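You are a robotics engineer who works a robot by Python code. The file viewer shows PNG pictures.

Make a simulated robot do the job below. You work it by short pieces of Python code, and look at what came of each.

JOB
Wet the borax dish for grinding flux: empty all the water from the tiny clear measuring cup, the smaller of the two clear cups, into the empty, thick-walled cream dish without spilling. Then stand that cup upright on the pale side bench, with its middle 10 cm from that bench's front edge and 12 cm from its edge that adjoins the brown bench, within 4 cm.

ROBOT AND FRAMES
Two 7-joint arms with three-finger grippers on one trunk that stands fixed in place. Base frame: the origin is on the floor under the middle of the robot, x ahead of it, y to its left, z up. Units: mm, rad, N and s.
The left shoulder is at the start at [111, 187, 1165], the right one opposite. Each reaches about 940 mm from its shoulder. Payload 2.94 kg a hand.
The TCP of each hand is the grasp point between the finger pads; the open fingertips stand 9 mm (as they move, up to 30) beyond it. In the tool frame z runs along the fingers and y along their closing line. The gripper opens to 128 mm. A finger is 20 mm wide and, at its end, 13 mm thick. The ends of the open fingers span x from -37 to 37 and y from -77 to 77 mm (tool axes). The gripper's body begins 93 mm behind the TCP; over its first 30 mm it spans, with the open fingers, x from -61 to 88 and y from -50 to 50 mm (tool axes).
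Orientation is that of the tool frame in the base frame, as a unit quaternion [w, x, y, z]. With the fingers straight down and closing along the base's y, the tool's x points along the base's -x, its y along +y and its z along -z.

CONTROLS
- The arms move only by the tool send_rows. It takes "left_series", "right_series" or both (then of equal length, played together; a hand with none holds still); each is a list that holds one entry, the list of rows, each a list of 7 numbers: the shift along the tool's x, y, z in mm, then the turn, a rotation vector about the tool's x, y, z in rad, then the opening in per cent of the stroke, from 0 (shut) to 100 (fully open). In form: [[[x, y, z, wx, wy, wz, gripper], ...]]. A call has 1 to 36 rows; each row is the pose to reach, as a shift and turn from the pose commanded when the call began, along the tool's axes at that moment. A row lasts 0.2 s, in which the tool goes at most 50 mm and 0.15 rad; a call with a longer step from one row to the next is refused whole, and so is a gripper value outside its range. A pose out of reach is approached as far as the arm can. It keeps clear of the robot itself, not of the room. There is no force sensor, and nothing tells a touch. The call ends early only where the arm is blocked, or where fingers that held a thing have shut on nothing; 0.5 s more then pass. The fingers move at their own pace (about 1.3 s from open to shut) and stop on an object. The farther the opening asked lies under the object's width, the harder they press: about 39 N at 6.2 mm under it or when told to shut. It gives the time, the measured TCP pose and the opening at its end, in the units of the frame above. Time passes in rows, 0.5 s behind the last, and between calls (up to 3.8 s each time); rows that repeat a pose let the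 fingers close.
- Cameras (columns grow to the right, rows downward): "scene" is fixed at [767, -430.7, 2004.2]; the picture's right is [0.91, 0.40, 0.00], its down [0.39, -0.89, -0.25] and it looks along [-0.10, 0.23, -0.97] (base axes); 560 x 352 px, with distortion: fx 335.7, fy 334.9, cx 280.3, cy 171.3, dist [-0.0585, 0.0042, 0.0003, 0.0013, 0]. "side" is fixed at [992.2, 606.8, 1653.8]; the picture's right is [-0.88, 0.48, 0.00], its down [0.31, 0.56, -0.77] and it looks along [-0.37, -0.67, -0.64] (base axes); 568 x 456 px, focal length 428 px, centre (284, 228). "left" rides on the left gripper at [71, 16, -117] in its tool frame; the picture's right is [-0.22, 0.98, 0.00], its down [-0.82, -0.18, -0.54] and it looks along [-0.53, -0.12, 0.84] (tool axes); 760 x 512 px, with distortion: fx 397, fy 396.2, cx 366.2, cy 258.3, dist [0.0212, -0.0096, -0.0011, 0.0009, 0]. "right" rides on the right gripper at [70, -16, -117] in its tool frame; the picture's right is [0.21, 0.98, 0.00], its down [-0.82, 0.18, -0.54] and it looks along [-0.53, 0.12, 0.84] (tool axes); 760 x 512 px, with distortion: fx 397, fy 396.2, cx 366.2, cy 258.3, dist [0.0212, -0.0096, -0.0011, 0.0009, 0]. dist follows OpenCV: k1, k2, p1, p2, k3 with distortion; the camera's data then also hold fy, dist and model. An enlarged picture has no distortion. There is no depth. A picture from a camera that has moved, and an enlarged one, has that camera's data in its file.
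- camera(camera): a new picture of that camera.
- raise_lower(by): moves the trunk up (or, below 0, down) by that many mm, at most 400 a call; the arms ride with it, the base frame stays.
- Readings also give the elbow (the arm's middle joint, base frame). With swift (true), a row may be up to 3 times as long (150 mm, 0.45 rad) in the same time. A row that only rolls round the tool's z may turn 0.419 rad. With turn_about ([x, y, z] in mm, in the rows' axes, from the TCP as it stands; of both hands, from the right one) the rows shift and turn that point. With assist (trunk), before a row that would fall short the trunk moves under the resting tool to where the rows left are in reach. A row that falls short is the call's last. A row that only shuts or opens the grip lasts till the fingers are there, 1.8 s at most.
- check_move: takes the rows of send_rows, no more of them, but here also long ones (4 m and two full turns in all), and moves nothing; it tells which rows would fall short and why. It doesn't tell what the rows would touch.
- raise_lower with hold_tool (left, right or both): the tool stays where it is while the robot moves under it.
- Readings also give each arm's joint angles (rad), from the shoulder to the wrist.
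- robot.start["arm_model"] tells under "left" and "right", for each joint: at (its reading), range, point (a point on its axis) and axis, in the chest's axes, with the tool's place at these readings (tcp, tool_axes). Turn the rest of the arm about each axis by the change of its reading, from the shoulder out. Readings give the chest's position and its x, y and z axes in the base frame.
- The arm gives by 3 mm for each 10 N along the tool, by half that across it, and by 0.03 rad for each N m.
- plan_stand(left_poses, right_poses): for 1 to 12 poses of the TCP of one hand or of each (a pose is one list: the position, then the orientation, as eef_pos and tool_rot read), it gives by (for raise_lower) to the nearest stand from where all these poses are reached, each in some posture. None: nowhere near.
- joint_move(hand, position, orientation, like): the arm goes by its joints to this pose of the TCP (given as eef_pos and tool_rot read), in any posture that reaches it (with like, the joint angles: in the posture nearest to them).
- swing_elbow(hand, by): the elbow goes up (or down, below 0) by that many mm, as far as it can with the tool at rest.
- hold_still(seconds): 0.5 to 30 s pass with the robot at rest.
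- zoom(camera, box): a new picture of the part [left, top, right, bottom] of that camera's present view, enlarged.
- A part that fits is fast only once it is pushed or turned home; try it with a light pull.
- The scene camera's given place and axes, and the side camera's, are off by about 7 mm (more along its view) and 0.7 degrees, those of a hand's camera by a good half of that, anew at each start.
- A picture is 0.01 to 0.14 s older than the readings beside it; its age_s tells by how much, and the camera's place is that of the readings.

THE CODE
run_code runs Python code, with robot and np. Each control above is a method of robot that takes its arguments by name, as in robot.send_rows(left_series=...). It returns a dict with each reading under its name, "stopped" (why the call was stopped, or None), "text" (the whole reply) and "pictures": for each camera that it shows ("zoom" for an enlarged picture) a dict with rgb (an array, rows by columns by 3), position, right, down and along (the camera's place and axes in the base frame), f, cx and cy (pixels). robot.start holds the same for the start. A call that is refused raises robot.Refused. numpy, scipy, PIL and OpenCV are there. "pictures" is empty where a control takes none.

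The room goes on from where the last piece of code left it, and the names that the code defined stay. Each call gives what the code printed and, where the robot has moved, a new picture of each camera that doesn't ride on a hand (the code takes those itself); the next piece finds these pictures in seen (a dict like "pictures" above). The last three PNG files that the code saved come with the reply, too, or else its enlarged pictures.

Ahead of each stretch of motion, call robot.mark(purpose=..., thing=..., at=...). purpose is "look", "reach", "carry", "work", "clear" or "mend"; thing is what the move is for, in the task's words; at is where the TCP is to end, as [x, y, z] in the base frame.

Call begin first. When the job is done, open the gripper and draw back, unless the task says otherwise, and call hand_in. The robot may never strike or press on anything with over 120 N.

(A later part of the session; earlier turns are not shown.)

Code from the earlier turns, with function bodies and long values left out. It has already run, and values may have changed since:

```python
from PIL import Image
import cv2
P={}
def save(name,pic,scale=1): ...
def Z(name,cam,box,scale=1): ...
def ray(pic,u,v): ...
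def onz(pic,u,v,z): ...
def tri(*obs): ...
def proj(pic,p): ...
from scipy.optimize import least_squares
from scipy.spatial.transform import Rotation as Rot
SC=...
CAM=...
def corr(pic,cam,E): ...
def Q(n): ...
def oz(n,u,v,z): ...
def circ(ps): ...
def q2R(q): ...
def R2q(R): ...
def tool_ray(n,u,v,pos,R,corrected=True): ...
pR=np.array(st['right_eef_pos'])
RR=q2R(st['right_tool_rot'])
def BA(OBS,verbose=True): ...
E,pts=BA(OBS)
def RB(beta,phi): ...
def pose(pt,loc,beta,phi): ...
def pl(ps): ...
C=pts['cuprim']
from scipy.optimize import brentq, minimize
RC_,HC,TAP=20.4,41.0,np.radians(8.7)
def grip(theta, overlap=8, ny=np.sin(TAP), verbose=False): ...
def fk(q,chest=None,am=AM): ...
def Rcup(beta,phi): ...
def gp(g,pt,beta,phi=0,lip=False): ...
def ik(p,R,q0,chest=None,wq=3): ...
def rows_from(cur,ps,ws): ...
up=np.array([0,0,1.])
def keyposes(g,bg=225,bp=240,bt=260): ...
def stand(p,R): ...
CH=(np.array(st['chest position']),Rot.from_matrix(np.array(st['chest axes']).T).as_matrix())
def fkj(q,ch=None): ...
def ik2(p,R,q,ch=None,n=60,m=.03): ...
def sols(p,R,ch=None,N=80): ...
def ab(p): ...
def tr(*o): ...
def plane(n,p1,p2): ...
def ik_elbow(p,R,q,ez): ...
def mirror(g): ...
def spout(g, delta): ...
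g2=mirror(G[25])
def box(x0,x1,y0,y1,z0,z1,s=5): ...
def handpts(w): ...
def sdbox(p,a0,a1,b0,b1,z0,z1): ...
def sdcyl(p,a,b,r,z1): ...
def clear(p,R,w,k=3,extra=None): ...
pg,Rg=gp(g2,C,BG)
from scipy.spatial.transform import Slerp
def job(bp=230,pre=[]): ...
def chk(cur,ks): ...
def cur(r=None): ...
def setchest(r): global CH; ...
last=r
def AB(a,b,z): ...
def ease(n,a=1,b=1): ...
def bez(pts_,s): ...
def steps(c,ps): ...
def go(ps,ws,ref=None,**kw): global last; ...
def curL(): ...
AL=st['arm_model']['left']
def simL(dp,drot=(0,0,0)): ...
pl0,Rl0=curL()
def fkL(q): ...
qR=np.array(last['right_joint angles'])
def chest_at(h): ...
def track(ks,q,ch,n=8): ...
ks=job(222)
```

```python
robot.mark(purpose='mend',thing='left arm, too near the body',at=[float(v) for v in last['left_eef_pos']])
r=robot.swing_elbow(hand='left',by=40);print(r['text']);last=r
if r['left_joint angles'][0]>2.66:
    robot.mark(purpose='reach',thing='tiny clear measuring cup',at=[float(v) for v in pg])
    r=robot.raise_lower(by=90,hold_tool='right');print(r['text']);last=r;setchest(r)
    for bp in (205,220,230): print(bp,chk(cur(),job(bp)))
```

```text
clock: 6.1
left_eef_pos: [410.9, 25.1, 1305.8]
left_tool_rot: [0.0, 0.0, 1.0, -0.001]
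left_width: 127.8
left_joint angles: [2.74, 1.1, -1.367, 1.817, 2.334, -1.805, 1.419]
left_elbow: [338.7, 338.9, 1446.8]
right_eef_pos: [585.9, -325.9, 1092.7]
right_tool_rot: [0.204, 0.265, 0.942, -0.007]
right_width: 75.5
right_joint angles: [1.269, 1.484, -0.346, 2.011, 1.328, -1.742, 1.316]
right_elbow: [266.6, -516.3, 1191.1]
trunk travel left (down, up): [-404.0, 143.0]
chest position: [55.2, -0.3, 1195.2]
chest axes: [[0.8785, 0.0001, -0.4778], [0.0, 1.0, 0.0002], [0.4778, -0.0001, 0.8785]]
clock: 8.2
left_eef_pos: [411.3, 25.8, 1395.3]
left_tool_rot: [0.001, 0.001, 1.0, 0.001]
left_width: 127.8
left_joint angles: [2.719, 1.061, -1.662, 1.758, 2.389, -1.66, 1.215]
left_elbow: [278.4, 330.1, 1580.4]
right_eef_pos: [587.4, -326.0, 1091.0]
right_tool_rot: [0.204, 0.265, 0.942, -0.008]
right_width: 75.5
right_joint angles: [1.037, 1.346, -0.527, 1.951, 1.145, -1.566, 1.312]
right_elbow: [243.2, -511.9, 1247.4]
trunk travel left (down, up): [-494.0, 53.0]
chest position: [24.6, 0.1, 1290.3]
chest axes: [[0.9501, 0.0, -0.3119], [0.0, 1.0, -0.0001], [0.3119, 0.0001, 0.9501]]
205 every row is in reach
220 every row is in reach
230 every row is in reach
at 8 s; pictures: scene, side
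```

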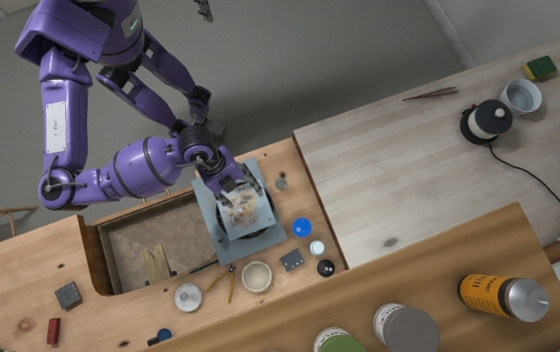

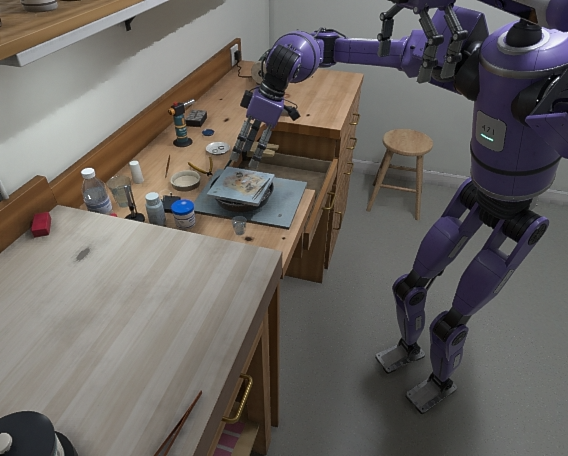

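```python
BG=20
pg,Rg=gp(g2,C,BG)
p0,R0=cur();p1=pg-50*Rg[:,2]
sl=Slerp([0,1],Rot.from_matrix([R0,Rg]))
N=9;ss=ease(N);ps=[(bez([p0,[610,-270,1075],pg-95*Rg[:,2],p1],s),sl(s).as_matrix()) for s in ss]
ws=[75.5-(75.5-45)*min(1,(i+1)/4) for i in range(N)]
print(steps(cur(),ps),[clear(p,R,w,1)[0] for (p,R),w in zip(ps,ws)]);t=chk(cur(),ps+[(pg,Rg)]);print(t)
assert 'every row' in t
robot.mark(purpose='reach',thing='tiny clear measuring cup',at=[float(v) for v in pg])
go(ps,ws)
save('R3',robot.camera(camera='right')['pictures']['right']);CAM['R3']='right'
def ZP(name,cam,p,half,scale=1.5):
    pic=robot.camera(camera=cam)['pictures'][cam];u,v=proj(corr(pic,cam,E),p)[0];H,W=pic['rgb'].shape[:2];hv=half*H/W
    Z(name,cam,[int(max(0,u-half)),int(max(0,v-hv)),int(min(W,u+half)),int(min(H,v+hv))],scale);SC[name]=scale;CAM[name]=cam
ZP('c3','right',C,150);ZP('s3','side',C+20*up,45,2)
```

```text
(np.float64(32.32821351860574), 0.11629803381122814) [(80.2, 'tweez'), (73.7, 'tweez'), (64.4, 'tweez'), (53.5, 'tweez'), (36.7, 'tweez'), (27.9, 'tweez'), (25.1, 'tweez'), (22.0, 'board'), (20.9, 'board')]
every row is in reach
clock: 8.7
right_eef_pos: [588.1, -325.4, 1089.2]
right_tool_rot: [0.204, 0.265, 0.942, -0.008]
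right_width: 67.7
right_joint angles: [1.037, 1.344, -0.529, 1.951, 1.145, -1.566, 1.311]
right_elbow: [243.2, -511.9, 1247.4]
right joints allow a turn about the tool's z of: [1.92, -4.363]
trunk travel left (down, up): [-494.0, 53.0]
chest position: [24.6, -0.0, 1290.3]
stopped in row 1 (left hand): the arm was blocked (arm near the robot's body); the commanded pose is now the measured one
err [ -54.2 -120.    93.1] [-0.39  4.14 39.93]
at 9 s; pictures: scene, side, R3.png, c3.png, s3.png
```

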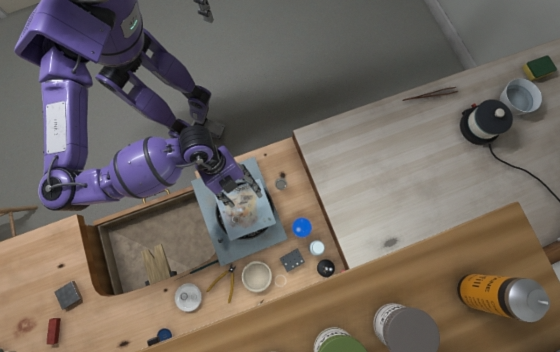

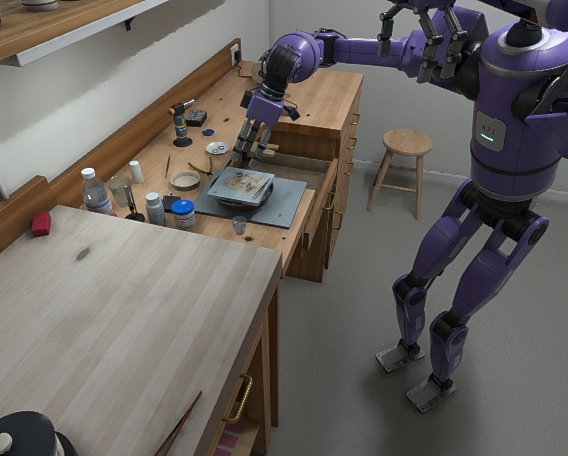

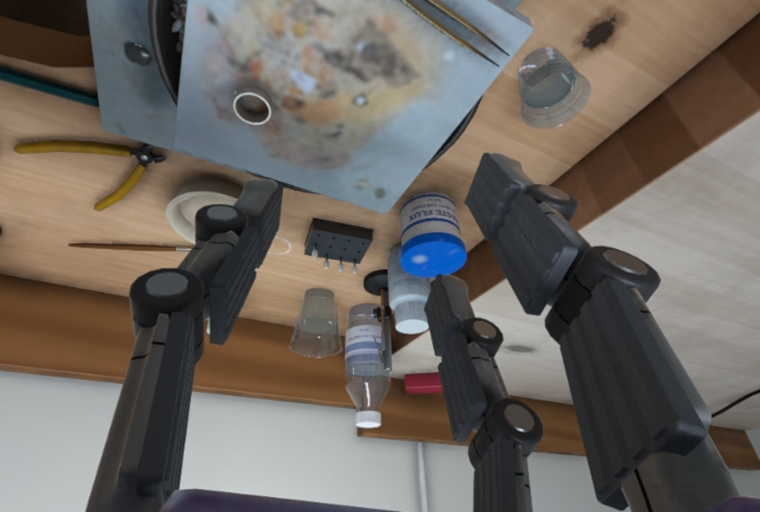

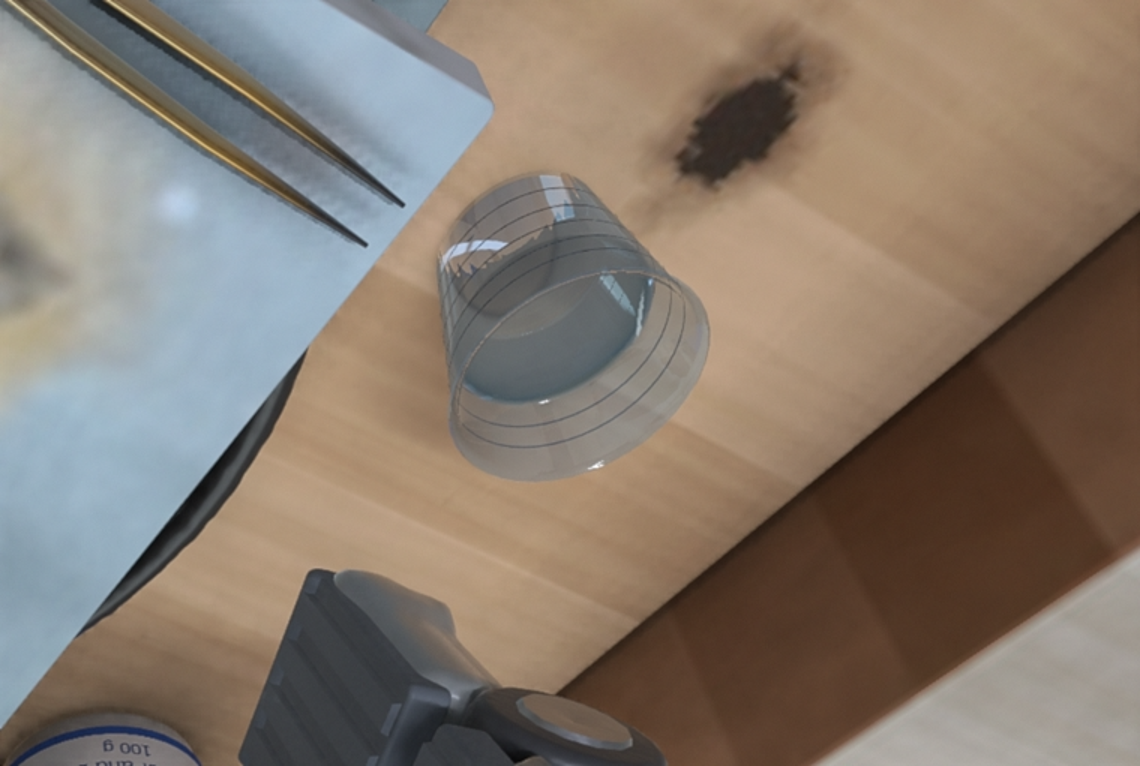

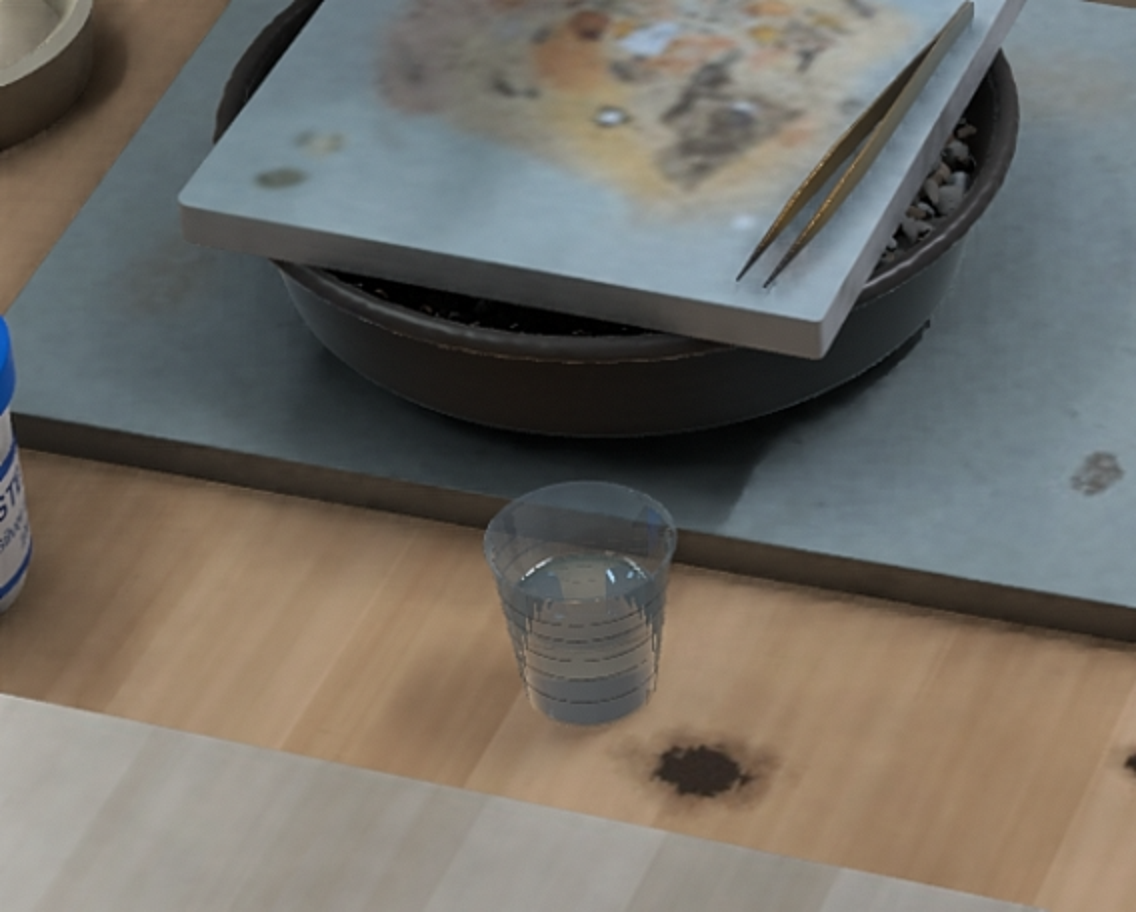

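```python
print(last['text'])
def chkL(ks):
    try: return robot.check_move(left_series=[rows_from(curL(),ks,[128]*len(ks))])['text']
    except robot.Refused as ex: return str(ex)
pl0,Rl0=curL()
print('hold',chkL([(pl0,Rl0)]))
for q2 in (1.05,1.4):
    q1s=np.arange(2.9,2.2,-.05)
    print('L q1 sweep from 2.9 by .05',q2,chkL([fkL(np.array([q1,q2,-1.6,.25,1.8,-1.2,1.3])) for q1 in q1s])[:170])
for q1 in (2.6,2.72,2.85):
    print('L q2 sweep from 1.4 by .1',q1,chkL([fkL(np.array([q1,q2,-1.6,.25,1.8,-1.2,1.3])) for q2 in np.arange(1.4,.1,-.1)])[:170])
for dp in ([-200,0,0],[0,-200,0],[0,200,0],[0,0,200],[0,0,-200],[200,0,0]):
    print(dp,chkL([(pl0+np.array(dp)*s,Rl0) for s in np.linspace(.05,1,20)])[:200])
print('R from 1.3 by .05',chk(cur(),[fkj(np.array([q1,.8,-.5,.25,1.3,-1.2,1.3]))[:2] for q1 in np.arange(1.3,2.2,.05)])[:200])
```

```text
clock: 8.7
left_eef_pos: [411.6, 25.7, 1394.9]
left_tool_rot: [0.002, 0.001, 1.0, 0.001]
left_width: 127.8
left_joint angles: [2.717, 1.061, -1.66, 1.758, 2.388, -1.658, 1.215]
left_elbow: [275.3, 328.7, 1581.2]
right_eef_pos: [588.1, -325.4, 1089.2]
right_tool_rot: [0.204, 0.265, 0.942, -0.008]
right_width: 67.7
right_joint angles: [1.037, 1.344, -0.529, 1.951, 1.145, -1.566, 1.311]
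right_elbow: [243.2, -511.9, 1247.4]
right joints allow a turn about the tool's z of: [1.92, -4.363]
trunk travel left (down, up): [-494.0, 53.0]
chest position: [24.6, -0.0, 1290.3]
chest axes: [[0.9502, 0.0, -0.3118], [0.0, 1.0, 0.0], [0.3118, 0.0, 0.9502]]
stopped in row 1 (left hand): the arm was blocked (arm near the robot's body); the commanded pose is now the measured one
hold every row is in reach
L q1 sweep from 2.9 by .05 1.05 left hand would fall short: row 5, 7, 8, 9, 10, 11, 12, 13, 14 (row 5: the arm would meet the robot's body; short by 35.0 mm and 0.052 rad; another posture of the arm rea
L q1 sweep from 2.9 by .05 1.4 left hand would fall short: row 5, 9, 10, 11, 12, 13, 14 (row 5: the arm would meet the robot's body; short by 28.0 mm and 0.052 rad; another posture of the arm reaches t
L q2 sweep from 1.4 by .1 2.6 left hand would fall short: row 1, 3, 4, 5, 6, 7, 8, 9, 10, 11, 12, 13 (row 1: the arm would meet the robot's body; short by 21.0 mm and 0.07 rad; no clear posture reache
L q2 sweep from 1.4 by .1 2.72 left hand would fall short: row 9, 10, 11, 12, 13 (row 9: the arm would meet the robot's body; short by 40.0 mm and 0.052 rad; no clear posture reaches the last pose from
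L q2 sweep from 1.4 by .1 2.85 left hand would fall short: row 9, 10, 11, 12, 13 (row 9: the arm would meet the robot's body; short by 69.0 mm and 0.087 rad; no clear posture reaches the last pose from
[-200, 0, 0] left hand would fall short: row 18, 19, 20 (row 18: the arm would meet the robot's body; short by 6.0 mm and 0.0 rad; the last pose is in reach with the trunk moved by 50.0 mm; with assist the robot l
[0, -200, 0] left hand would fall short: row 17, 18, 19, 20 (row 17: the arm would meet the robot's body; short by 7.0 mm and 0.0 rad; the last pose is in reach with the trunk moved by 50.0 mm; with assist the rob
[0, 200, 0] every row is in reach
[0, 0, 200] left hand would fall short: row 18, 19, 20 (row 18: joint 1, 6 at its end (1 is at the shoulder); short by 10.0 mm and 0.0 rad; no clear posture reaches the last pose from here; it does with the tool 
[0, 0, -200] every row is in reach
[200, 0, 0] left hand would fall short: row 19 (row 19: the arm would meet the robot's body; short by 9.0 mm and 0.0 rad; the last pose is in reach with the trunk moved by 50.0 mm; with assist the robot looks for
R from 1.3 by .05 right hand would fall short: row 8, 9, 10, 11, 12, 13, 14, 15, 16, 17, 18 (row 8: the arm would meet the robot's body; short by 20.0 mm and 0.017 rad; no clear posture reaches the last pose from here;
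at 9 s; pictures: scene, side
```

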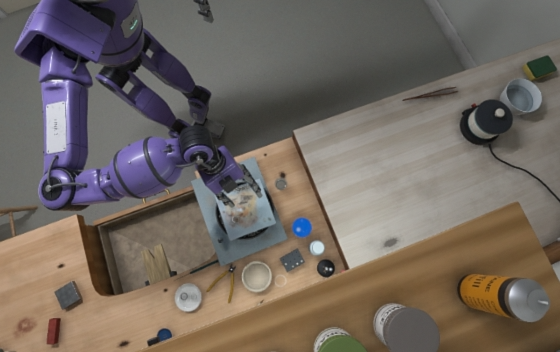

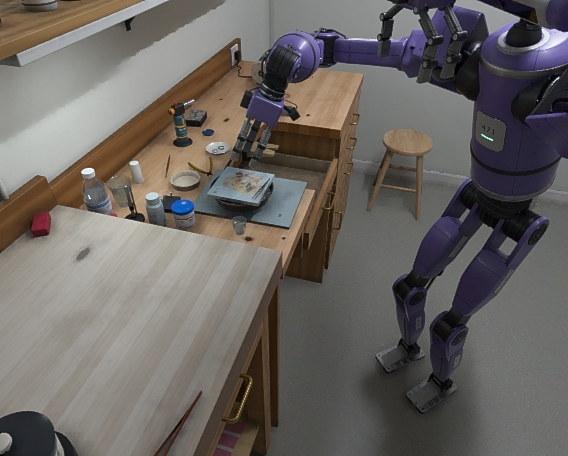

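```python
qL=np.array(last['left_joint angles']);pm,Rm,jm=fk(qL,CH,AL)
for q1 in (2.78,2.82,2.86,2.9):
    def r(q):
        a,b,_=fk(q,CH,AL);return np.r_[a-pm,300*Rot.from_matrix(b@Rm.T).as_rotvec(),300*(q[0]-q1)]
    q=least_squares(r,qL).x;print(q.round(2),(fk(q,CH,AL)[2][3]-jm[3]).round())
for dp in ([0,0,60],[-40,0,0],[0,60,0],[-30,30,60],[-30,0,70]): print(dp,simL(dp))
```

```text
[ 2.78  1.05 -1.75  1.76  2.42 -1.62  1.18] [-12.  -4.  11.]
[ 2.82  1.05 -1.81  1.76  2.45 -1.6   1.15] [-20.  -7.  18.]
[ 2.86  1.04 -1.86  1.76  2.47 -1.58  1.12] [-27. -10.  25.]
[ 2.9   1.03 -1.92  1.76  2.49 -1.56  1.09] [-35. -14.  32.]
[0, 0, 60] (array([ 2.77,  1.02, -1.64,  1.59,  2.43, -1.79,  1.17]), array([ 267.,  313., 1595.]))
[-40, 0, 0] (array([ 2.76,  1.1 , -1.64,  1.86,  2.43, -1.64,  1.29]), array([ 261.,  339., 1586.]))
[0, 60, 0] (array([ 2.71,  1.21, -1.67,  1.82,  2.36, -1.71,  1.15]), array([ 257.,  376., 1564.]))
[-30, 30, 60] (array([ 2.8 ,  1.13, -1.63,  1.71,  2.46, -1.8 ,  1.2 ]), array([ 248.,  346., 1591.]))
[-30, 0, 70] (array([ 2.81,  1.04, -1.62,  1.64,  2.47, -1.8 ,  1.22]), array([ 254.,  319., 1601.]))
at 9 s; pictures: none, as the robot has not moved
```

```python
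robot.mark(purpose='mend',thing='left arm, too near the body',at=[float(v) for v in last['left_eef_pos']])
r=robot.swing_elbow(hand='left',by=27);last=r;setchest(r);print(r['left_joint angles'],r['left_elbow'],r['stopped'])
t=chkL([fkL(np.array([q1,1.05,-1.8,.25,1.8,-1.2,1.3])) for q1 in np.arange(2.9,2.2,-.05)]);print(t[:170])
if r['left_joint angles'][0]>2.78:
    p0,R0=cur();sl=Slerp([0,1],Rot.from_matrix([R0,Rg]))
    N=9;ss=ease(N);ps=[(bez([p0,[610,-270,1075],pg-95*Rg[:,2],p1],s),sl(s).as_matrix()) for s in ss]
    ws=[67.7-(67.7-45)*min(1,(i+1)/3) for i in range(N)]
    assert 'every row' in chk(cur(),ps+[(pg,Rg)])
    robot.mark(purpose='reach',thing='tiny clear measuring cup',at=[float(v) for v in pg])
    go(ps,ws);print(last['left_joint angles'])
    save('R3',robot.camera(camera='right')['pictures']['right']);CAM['R3']='right'
    ZP('c4','right',C,150);ZP('s4','side',C+20*up,45,2)
```

```text
[2.843, 1.045, -1.834, 1.754, 2.457, -1.592, 1.136] [252.3, 319.2, 1604.2] None
left hand would fall short: row 3, 5, 6, 7, 8, 9, 10, 11, 12, 13, 14 (row 3: the arm would meet the robot's body; short by 22.0 mm and 0.035 rad; another posture of the a
clock: 11.8
right_eef_pos: [640.8, -205.8, 997.6]
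right_tool_rot: [0.223, 0.573, 0.786, -0.064]
right_width: 44.6
right_joint angles: [1.234, 0.819, -0.782, 1.662, 0.724, -1.866, 2.089]
right_elbow: [355.7, -372.4, 1160.0]
right joints allow a turn about the tool's z of: [1.047, -3.316]
trunk travel left (down, up): [-494.0, 53.0]
chest position: [24.7, -0.9, 1291.4]
err [-1.5 -0.4  1.5] [-0.02 -0.23 -0.19]
[2.843, 1.045, -1.833, 1.756, 2.456, -1.59, 1.136]
at 12 s; pictures: scene, side, R3.png, c4.png, s4.png
```

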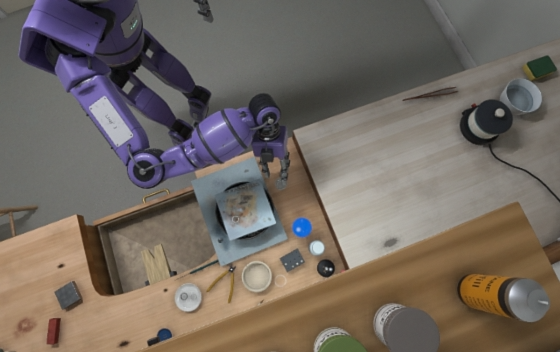

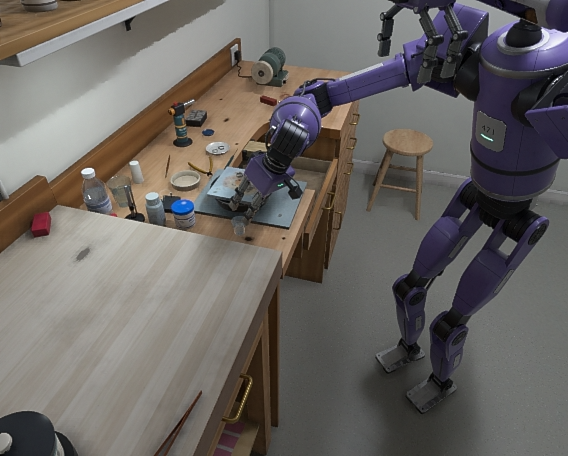

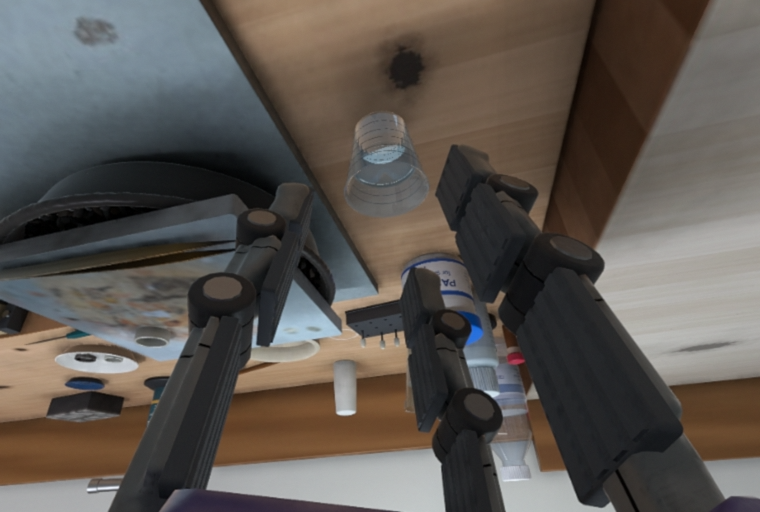

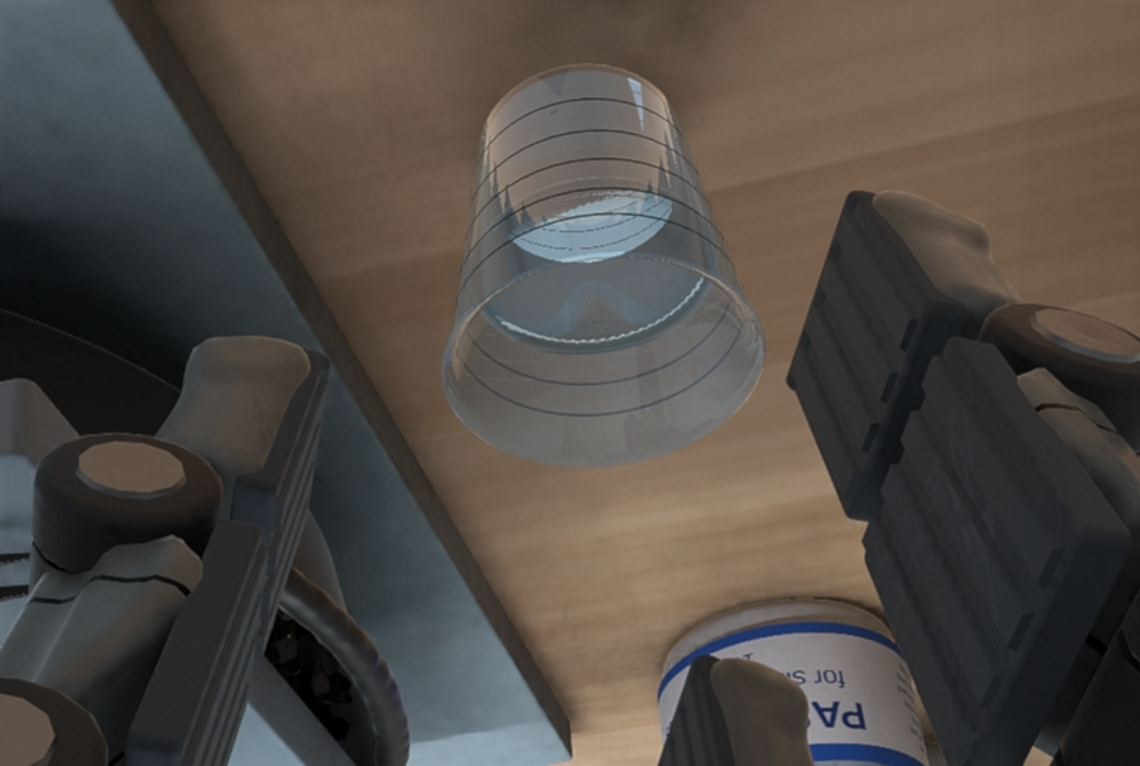

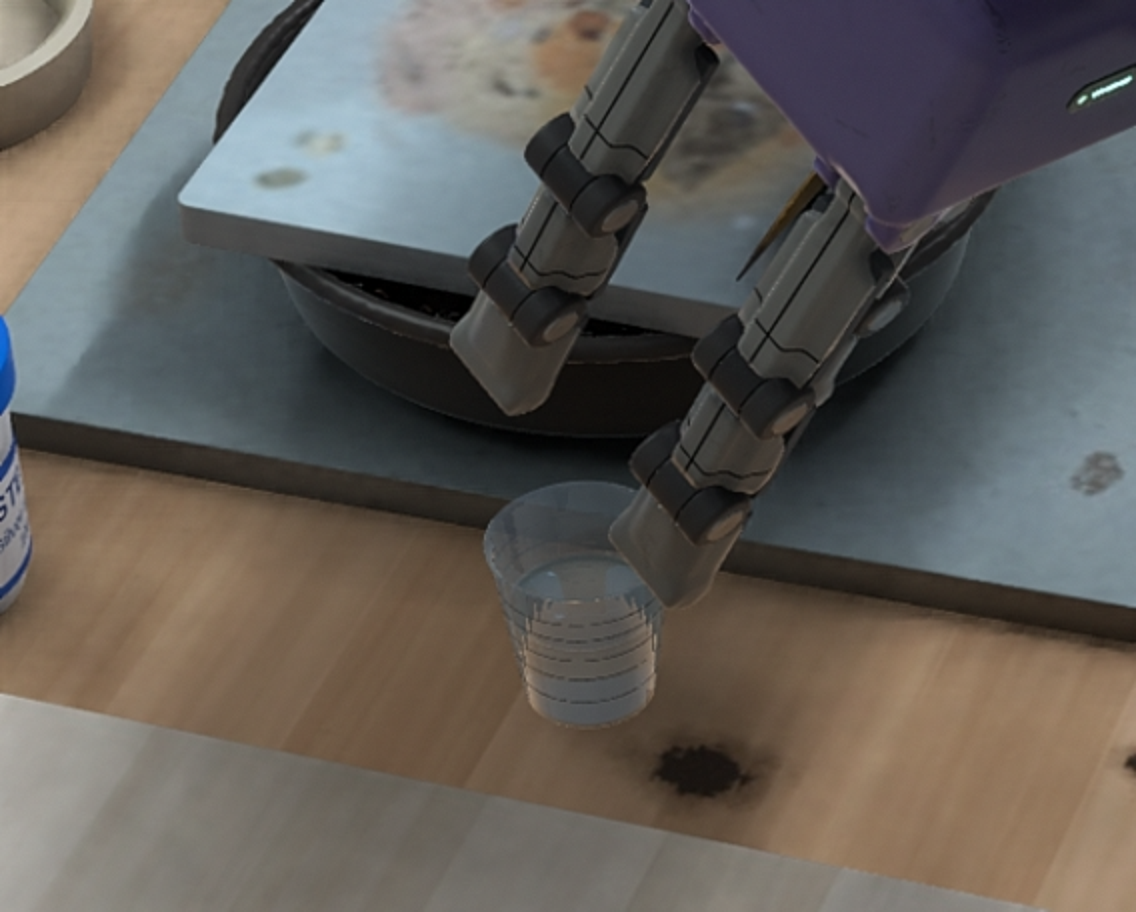

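```python
q0_=Q('R0');CT=dict(position=RR.T@(q0_['position']-pR),right=RR.T@q0_['right'],down=RR.T@q0_['down'],along=RR.T@q0_['along'])
def QT(n): d=dict(P[n]);d.update(CT);return d
def tray(n,u,v): s=SC.get(n,1);return ray(QT(n),u/s,v/s)
w=last['right_width']
for u,v,y in [(850,193,w/2),(786,382,w/2),(697,658,w/2),(330,360,-w/2),(930,305,w/2),(846,513,w/2)]:
    o,d=tray('c4',u,v);print((o+d*(y-o[1])/d[1]).round(1),' at z 29.6:',(o+d*(29.6-o[2])/d[2]).round(1))
pc,Rc=cur();nt=Rc.T@up
def fitrim(n,uv,n0,c0,free_n=False,r=20.4):
    rs=[tray(n,u,v) for u,v in uv]
    def res(x):
        nn=n0 if not free_n else Rot.from_rotvec([x[3],x[4],0]).apply(n0)
        e1=np.cross(nn,[0,1,0]);e1/=np.linalg.norm(e1);e2=np.cross(nn,e1);a=np.linspace(0,2*np.pi,721)
        c=x[:3]+r*(np.outer(np.cos(a),e1)+np.outer(np.sin(a),e2));px=proj(QT(n),c)*SC.get(n,1)
        return [cv2.pointPolygonTest(px.astype(np.float32),(float(u),float(v)),True) for u,v in uv]
    s=least_squares(res,np.r_[c0,0.001,0.001] if free_n else c0,jac=lambda x:np.stack([(np.array(res(x+h))-np.array(res(x-h)))/(2*h.sum()) for h in np.diag([.1,.1,.1,.005,.005][:len(x)])],1))
    return s.x[:3],(n0 if not free_n else Rot.from_rotvec([s.x[3],s.x[4],0]).apply(n0)),s.fun.round(1)
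uv=[(442,372),(765,345),(590,468),(620,255),(480,302),(735,293),(470,428),(730,416),(530,459),(665,454)]
ct,_,e=fitrim('c4',uv,nt,Rc.T@(C-pc));print('cup in tool',ct.round(1),e,'expected',(Rc.T@(C-pc)).round(1),'world',(pc+Rc@ct).round(1))
print('knot',oz('R3',406,68,901).round(1))
# overlay of the model in the side picture
def overlay(n,ptsw,out,tool=False):
    s=SC.get(n,1);im=np.array(Image.fromarray(P[n]['rgb']).resize((int(P[n]['rgb'].shape[1]*s),int(P[n]['rgb'].shape[0]*s)),Image.BICUBIC))
    for u,v in proj(QT(n) if tool else Q(n),ptsw)*s: cv2.circle(im,(int(round(u)),int(round(v))),2,(255,0,0),-1)
    Image.fromarray(im).save(out+'.png')
def ring(c,n,r,k=36):
    e1=np.cross(n,[0,1,0.1]);e1/=np.linalg.norm(e1);e2=np.cross(n,e1);a=np.linspace(0,2*np.pi,k,endpoint=False);return c+r*(np.outer(np.cos(a),e1)+np.outer(np.sin(a),e2))
tips=np.array([[x,y,29.8] for x in(-37,-17,17,37) for y in(w/2,w/2+13)]+[[x,y,29.8] for x in(-10,10) for y in(-w/2,-w/2-13)]+[[x,w/2+9,z] for x in (-14.5,39.5) for z in(-1.7,-37.7)])
overlay('s4',np.r_[tips@Rc.T+pc,ring(C,up,20.4)],'o1');overlay('c4',np.r_[tips,ring(ct,nt,20.4),ring(ct-41*nt,nt,14)],'o2',True)
ZP('t4','scene',C+20*up,40,2);overlay('t4',np.r_[tips@Rc.T+pc,ring(C,up,20.4)],'t4')
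```

```text
[36.7 22.3 28.5]  at z 29.6: [36.4 22.6 29.6]
[17.1 22.3 28.8]  at z 29.6: [16.8 22.5 29.6]
[-16.   22.3  27.5]  at z 29.6: [-17.3  22.9  29.6]
[ 12.2 -22.3  23.1]  at z 29.6: [  9.3 -22.6  29.6]
[37.8 22.3 -3.4]  at z 29.6: [27.6 33.8 29.6]
[19.1 22.3 -2.1]  at z 29.6: [ 3.9 33.2 29.6]
cup in tool [-1.5  9.6 68. ] [-0.9 -1.4 -0.9  0.2 -0.4  1.5  1.   0.3  1.1 -0.2] expected [-1.3  6.  64.3] world [ 669.  -228.1  939. ]
knot [ 657.1 -188.2  901. ]
at 12 s; pictures: o1.png, o2.png, t4.png
```

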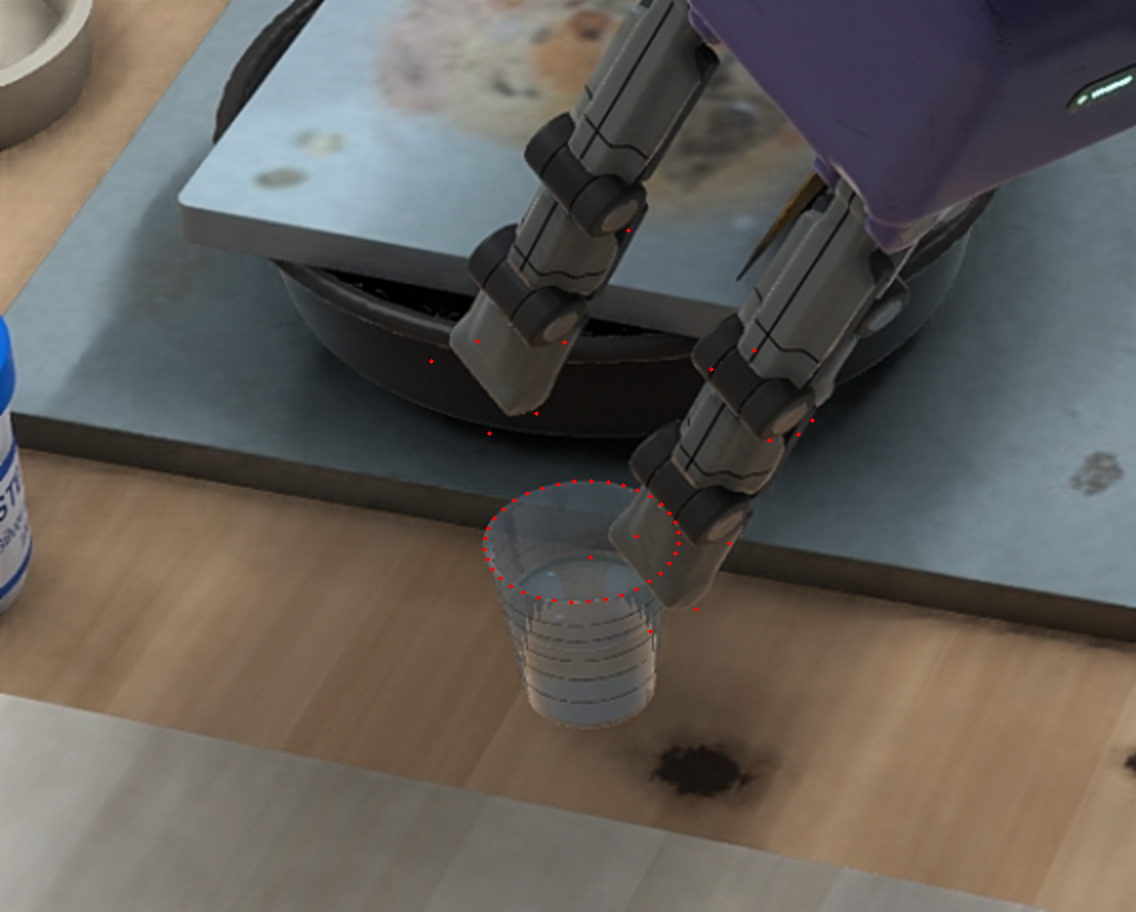

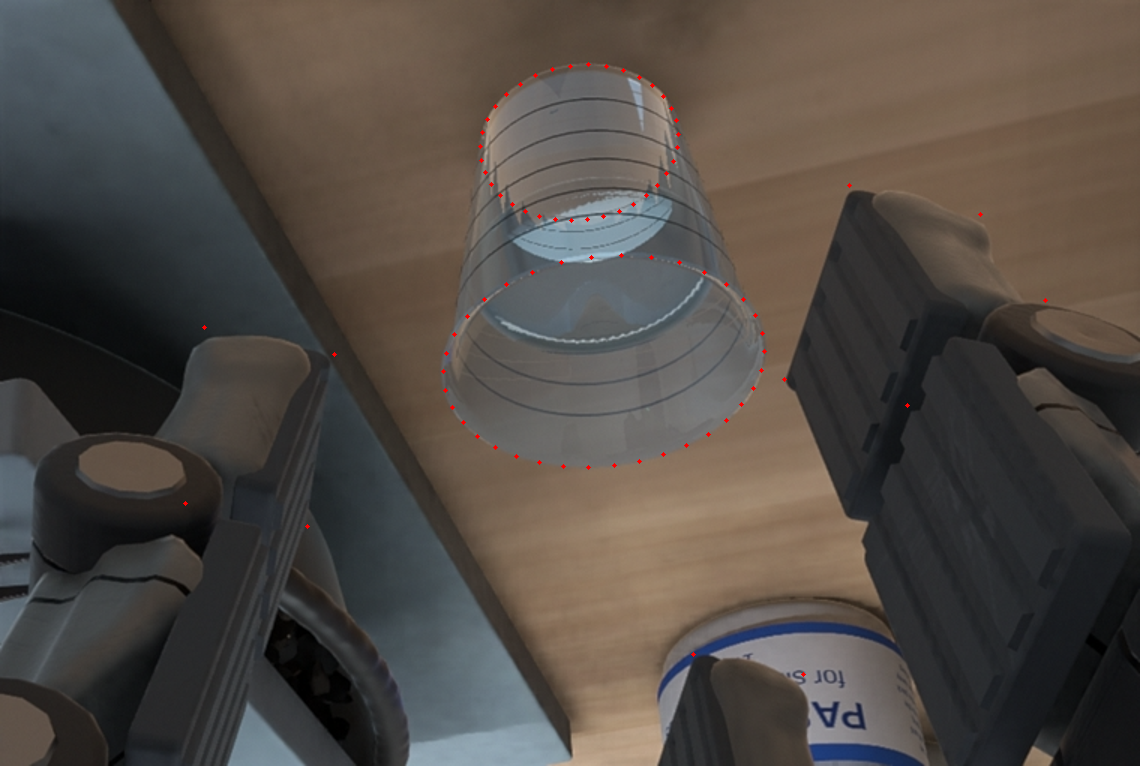

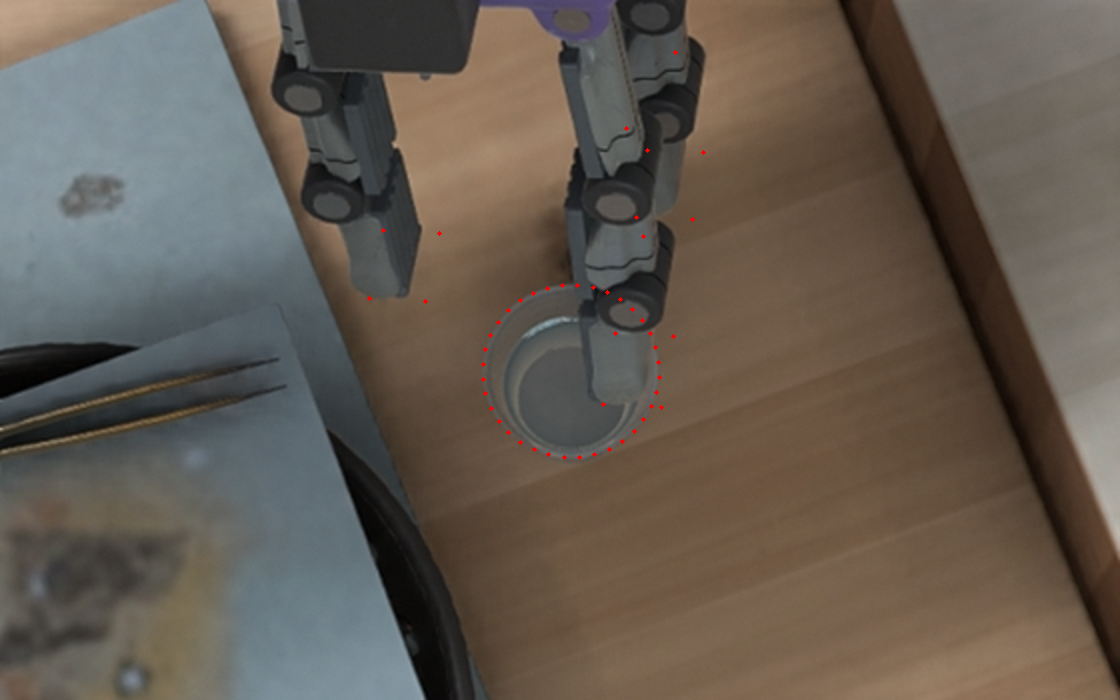

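```python
ct=np.array([-1.5,9.4,68.]);RIMT=np.array([-2,4.8,12.1]);d=ct-RIMT
pc,Rc=cur();N=6
ps=[(pc+Rc@np.array([d[0]*min(1,2.5*s),d[1]*min(1,2.5*s),d[2]*s]),Rc) for s in ease(N)]
robot.mark(purpose='reach',thing='tiny clear measuring cup',at=[float(v) for v in ps[-1][0]])
go(ps,[45]*N);print(last['left_joint angles'])
ZP('c5','right',C,190);ZP('s5','side',C,40,2);ZP('t5','scene',C,35,2)
nt=cur()[1].T@up
overlay('c5',np.r_[ring(RIMT,nt,20.4),ring(RIMT-41*nt,nt,14)],'c5',True)
```

```text
clock: 13.3
right_eef_pos: [660.5, -224.0, 946.7]
right_tool_rot: [0.222, 0.572, 0.787, -0.064]
right_width: 44.6
right_joint angles: [1.19, 0.792, -0.808, 1.536, 0.667, -1.737, 2.037]
right_elbow: [348.1, -370.6, 1139.3]
right joints allow a turn about the tool's z of: [2.094, -3.665]
trunk travel left (down, up): [-494.0, 53.0]
chest position: [24.6, -0.9, 1291.4]
err [ 0.1 -0.3 -1.5] [0.05 0.12 0.15]
[2.843, 1.045, -1.833, 1.756, 2.456, -1.59, 1.136]
at 13 s; pictures: scene, side, s5.png, t5.png, c5.png
```

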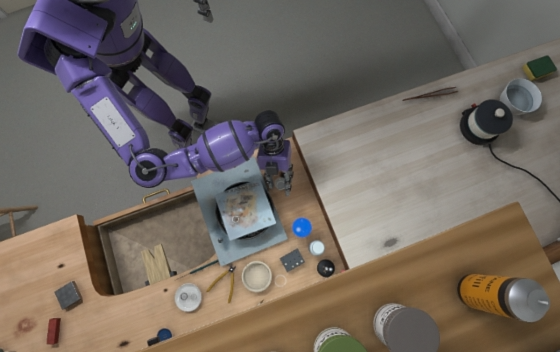

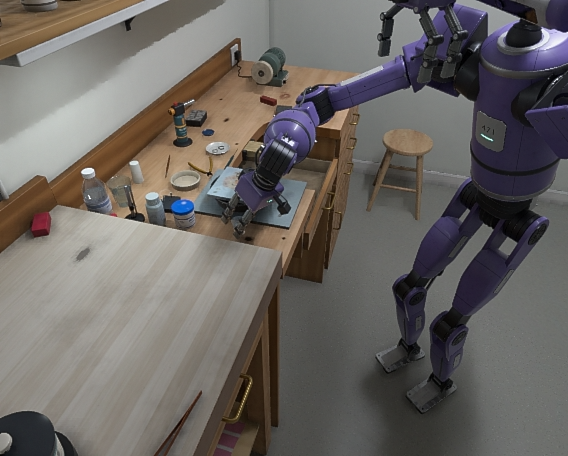

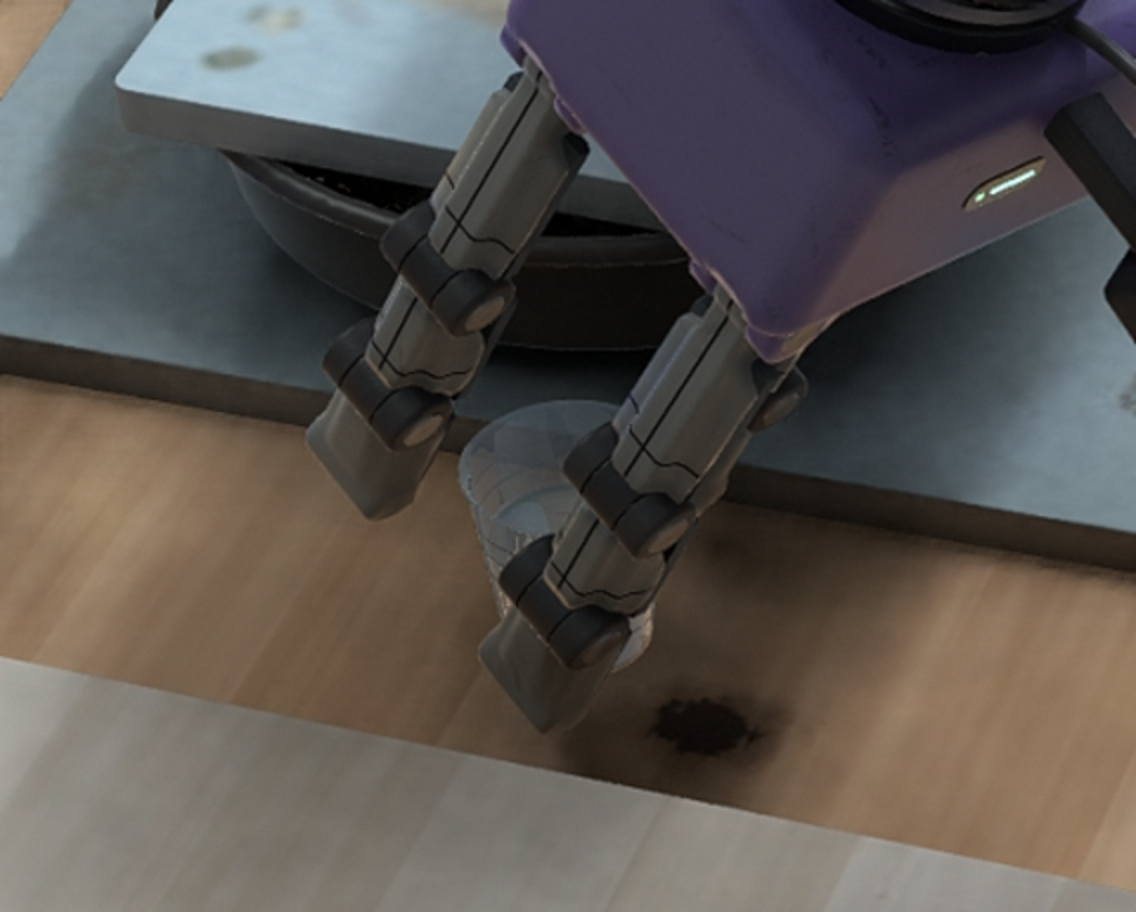

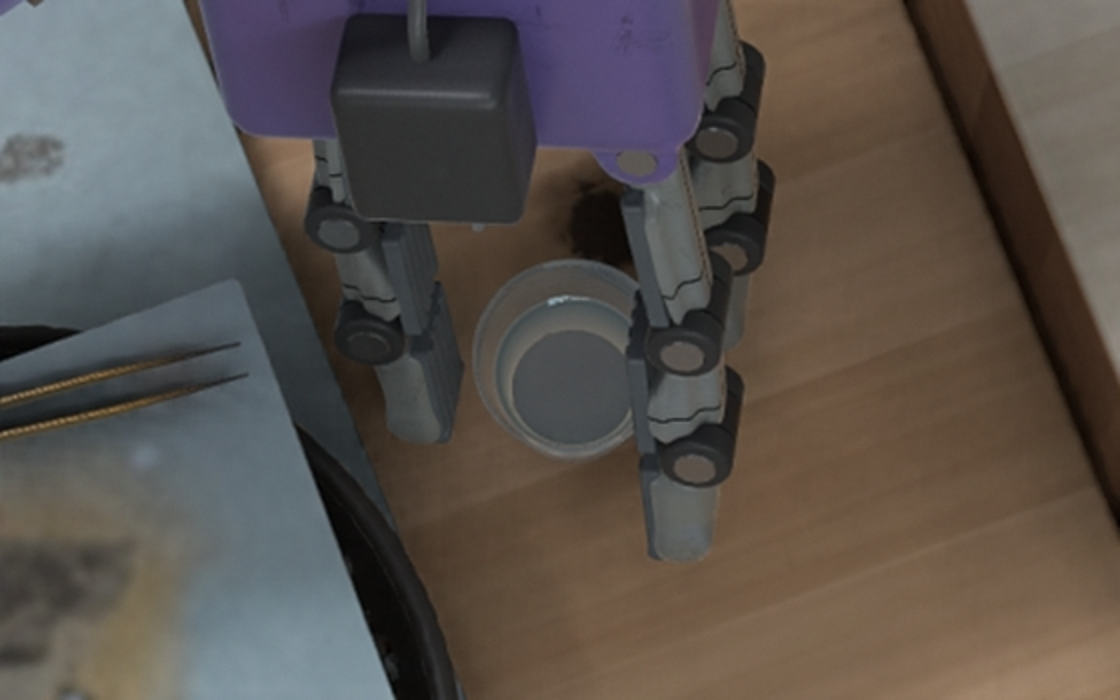

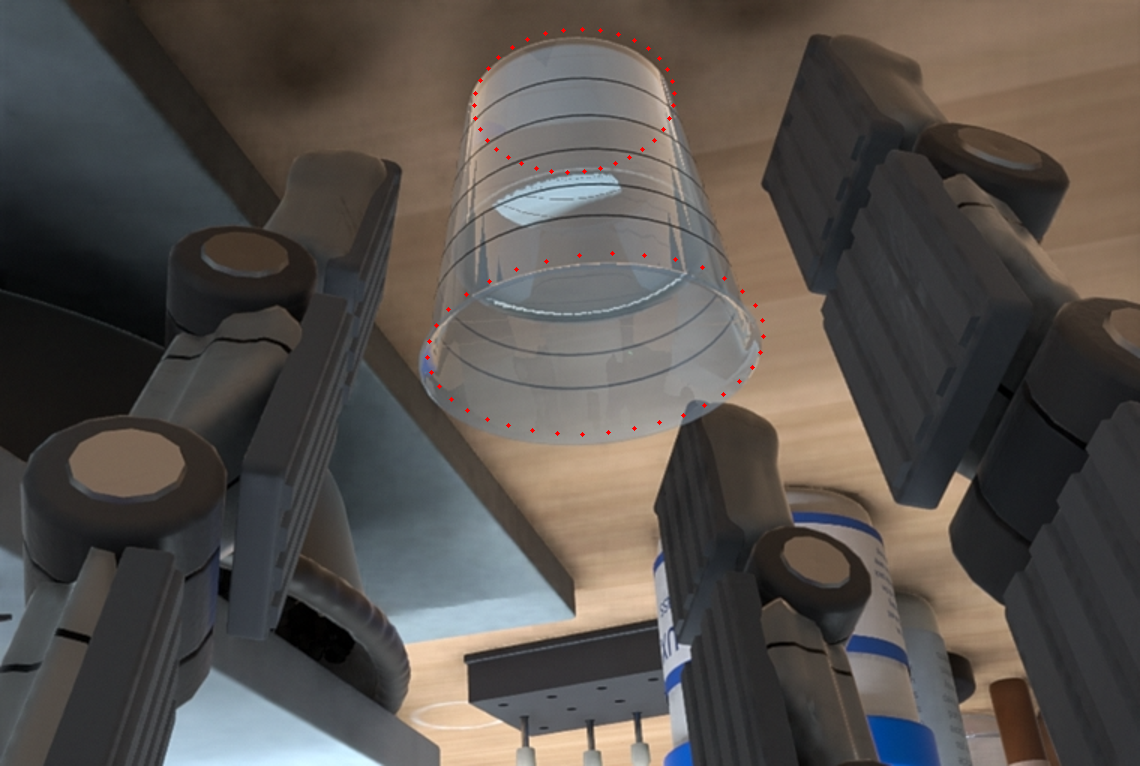

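```python
uv=[(419,368),(761,345),(575,445),(610,263),(470,302),(720,290),(450,413),(725,402),(510,438),(650,436)]
ct,_,e=fitrim('c5',uv,nt,RIMT);print(ct.round(2),e,nt.round(3))
pc,Rc=cur();w=last['right_width'];Cw=pc+Rc@ct;print(Cw.round(1))
tips=np.array([[x,y,29] for x in(-37,-17,17,37) for y in(w/2,w/2+13)]+[[x,y,29] for x in(-10,10) for y in(-w/2,-w/2-13)])
off=C-Cw
overlay('s5',np.r_[tips@Rc.T+pc+off,ring(C,up,20.4)],'o1');overlay('t5',np.r_[tips@Rc.T+pc+off,ring(C,up,20.4)],'o2')
def contact_y(ct,n,x,zt=29):
    best=(-99,0)
    for z in np.arange(-10,zt+.01,.25):
        f=lambda y:(lambda p:np.linalg.norm(p-n*(p@n))-(RC_+np.tan(TAP)*(p@n)))(np.array([x,y,z])-ct)
        if f(ct[1])>0: continue
        y=brentq(f,ct[1],60)
        if (np.array([x,y,z])-ct)@n<=0 and y>best[0]: best=(round(y,1),z)
    return best
for dx in (0,.5,1,1.5): print(dx,contact_y(ct+[dx,0,0],nt,-17),contact_y(ct+[dx,0,0],nt,17),'thumb',ct[1]-20.17)
```

```text
[-2.39  4.28  9.82] [-1.5  0.1 -0.  -2.2  2.2  0.8  0.8 -0.   0.6 -0.7] [-0.423  0.153 -0.893]
[ 667.8 -228.1  939.6]
0 (15.3, np.float64(18.75)) (14.4, np.float64(29.0)) thumb -15.885583185160431
0.5 (14.4, np.float64(19.0)) (14.8, np.float64(28.5)) thumb -15.885583185160431
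1 (13.6, np.float64(19.0)) (15.2, np.float64(27.5)) thumb -15.885583185160431
1.5 (12.8, np.float64(19.0)) (15.7, np.float64(22.5)) thumb -15.885583185160431
at 13 s; pictures: o1.png, o2.png
```

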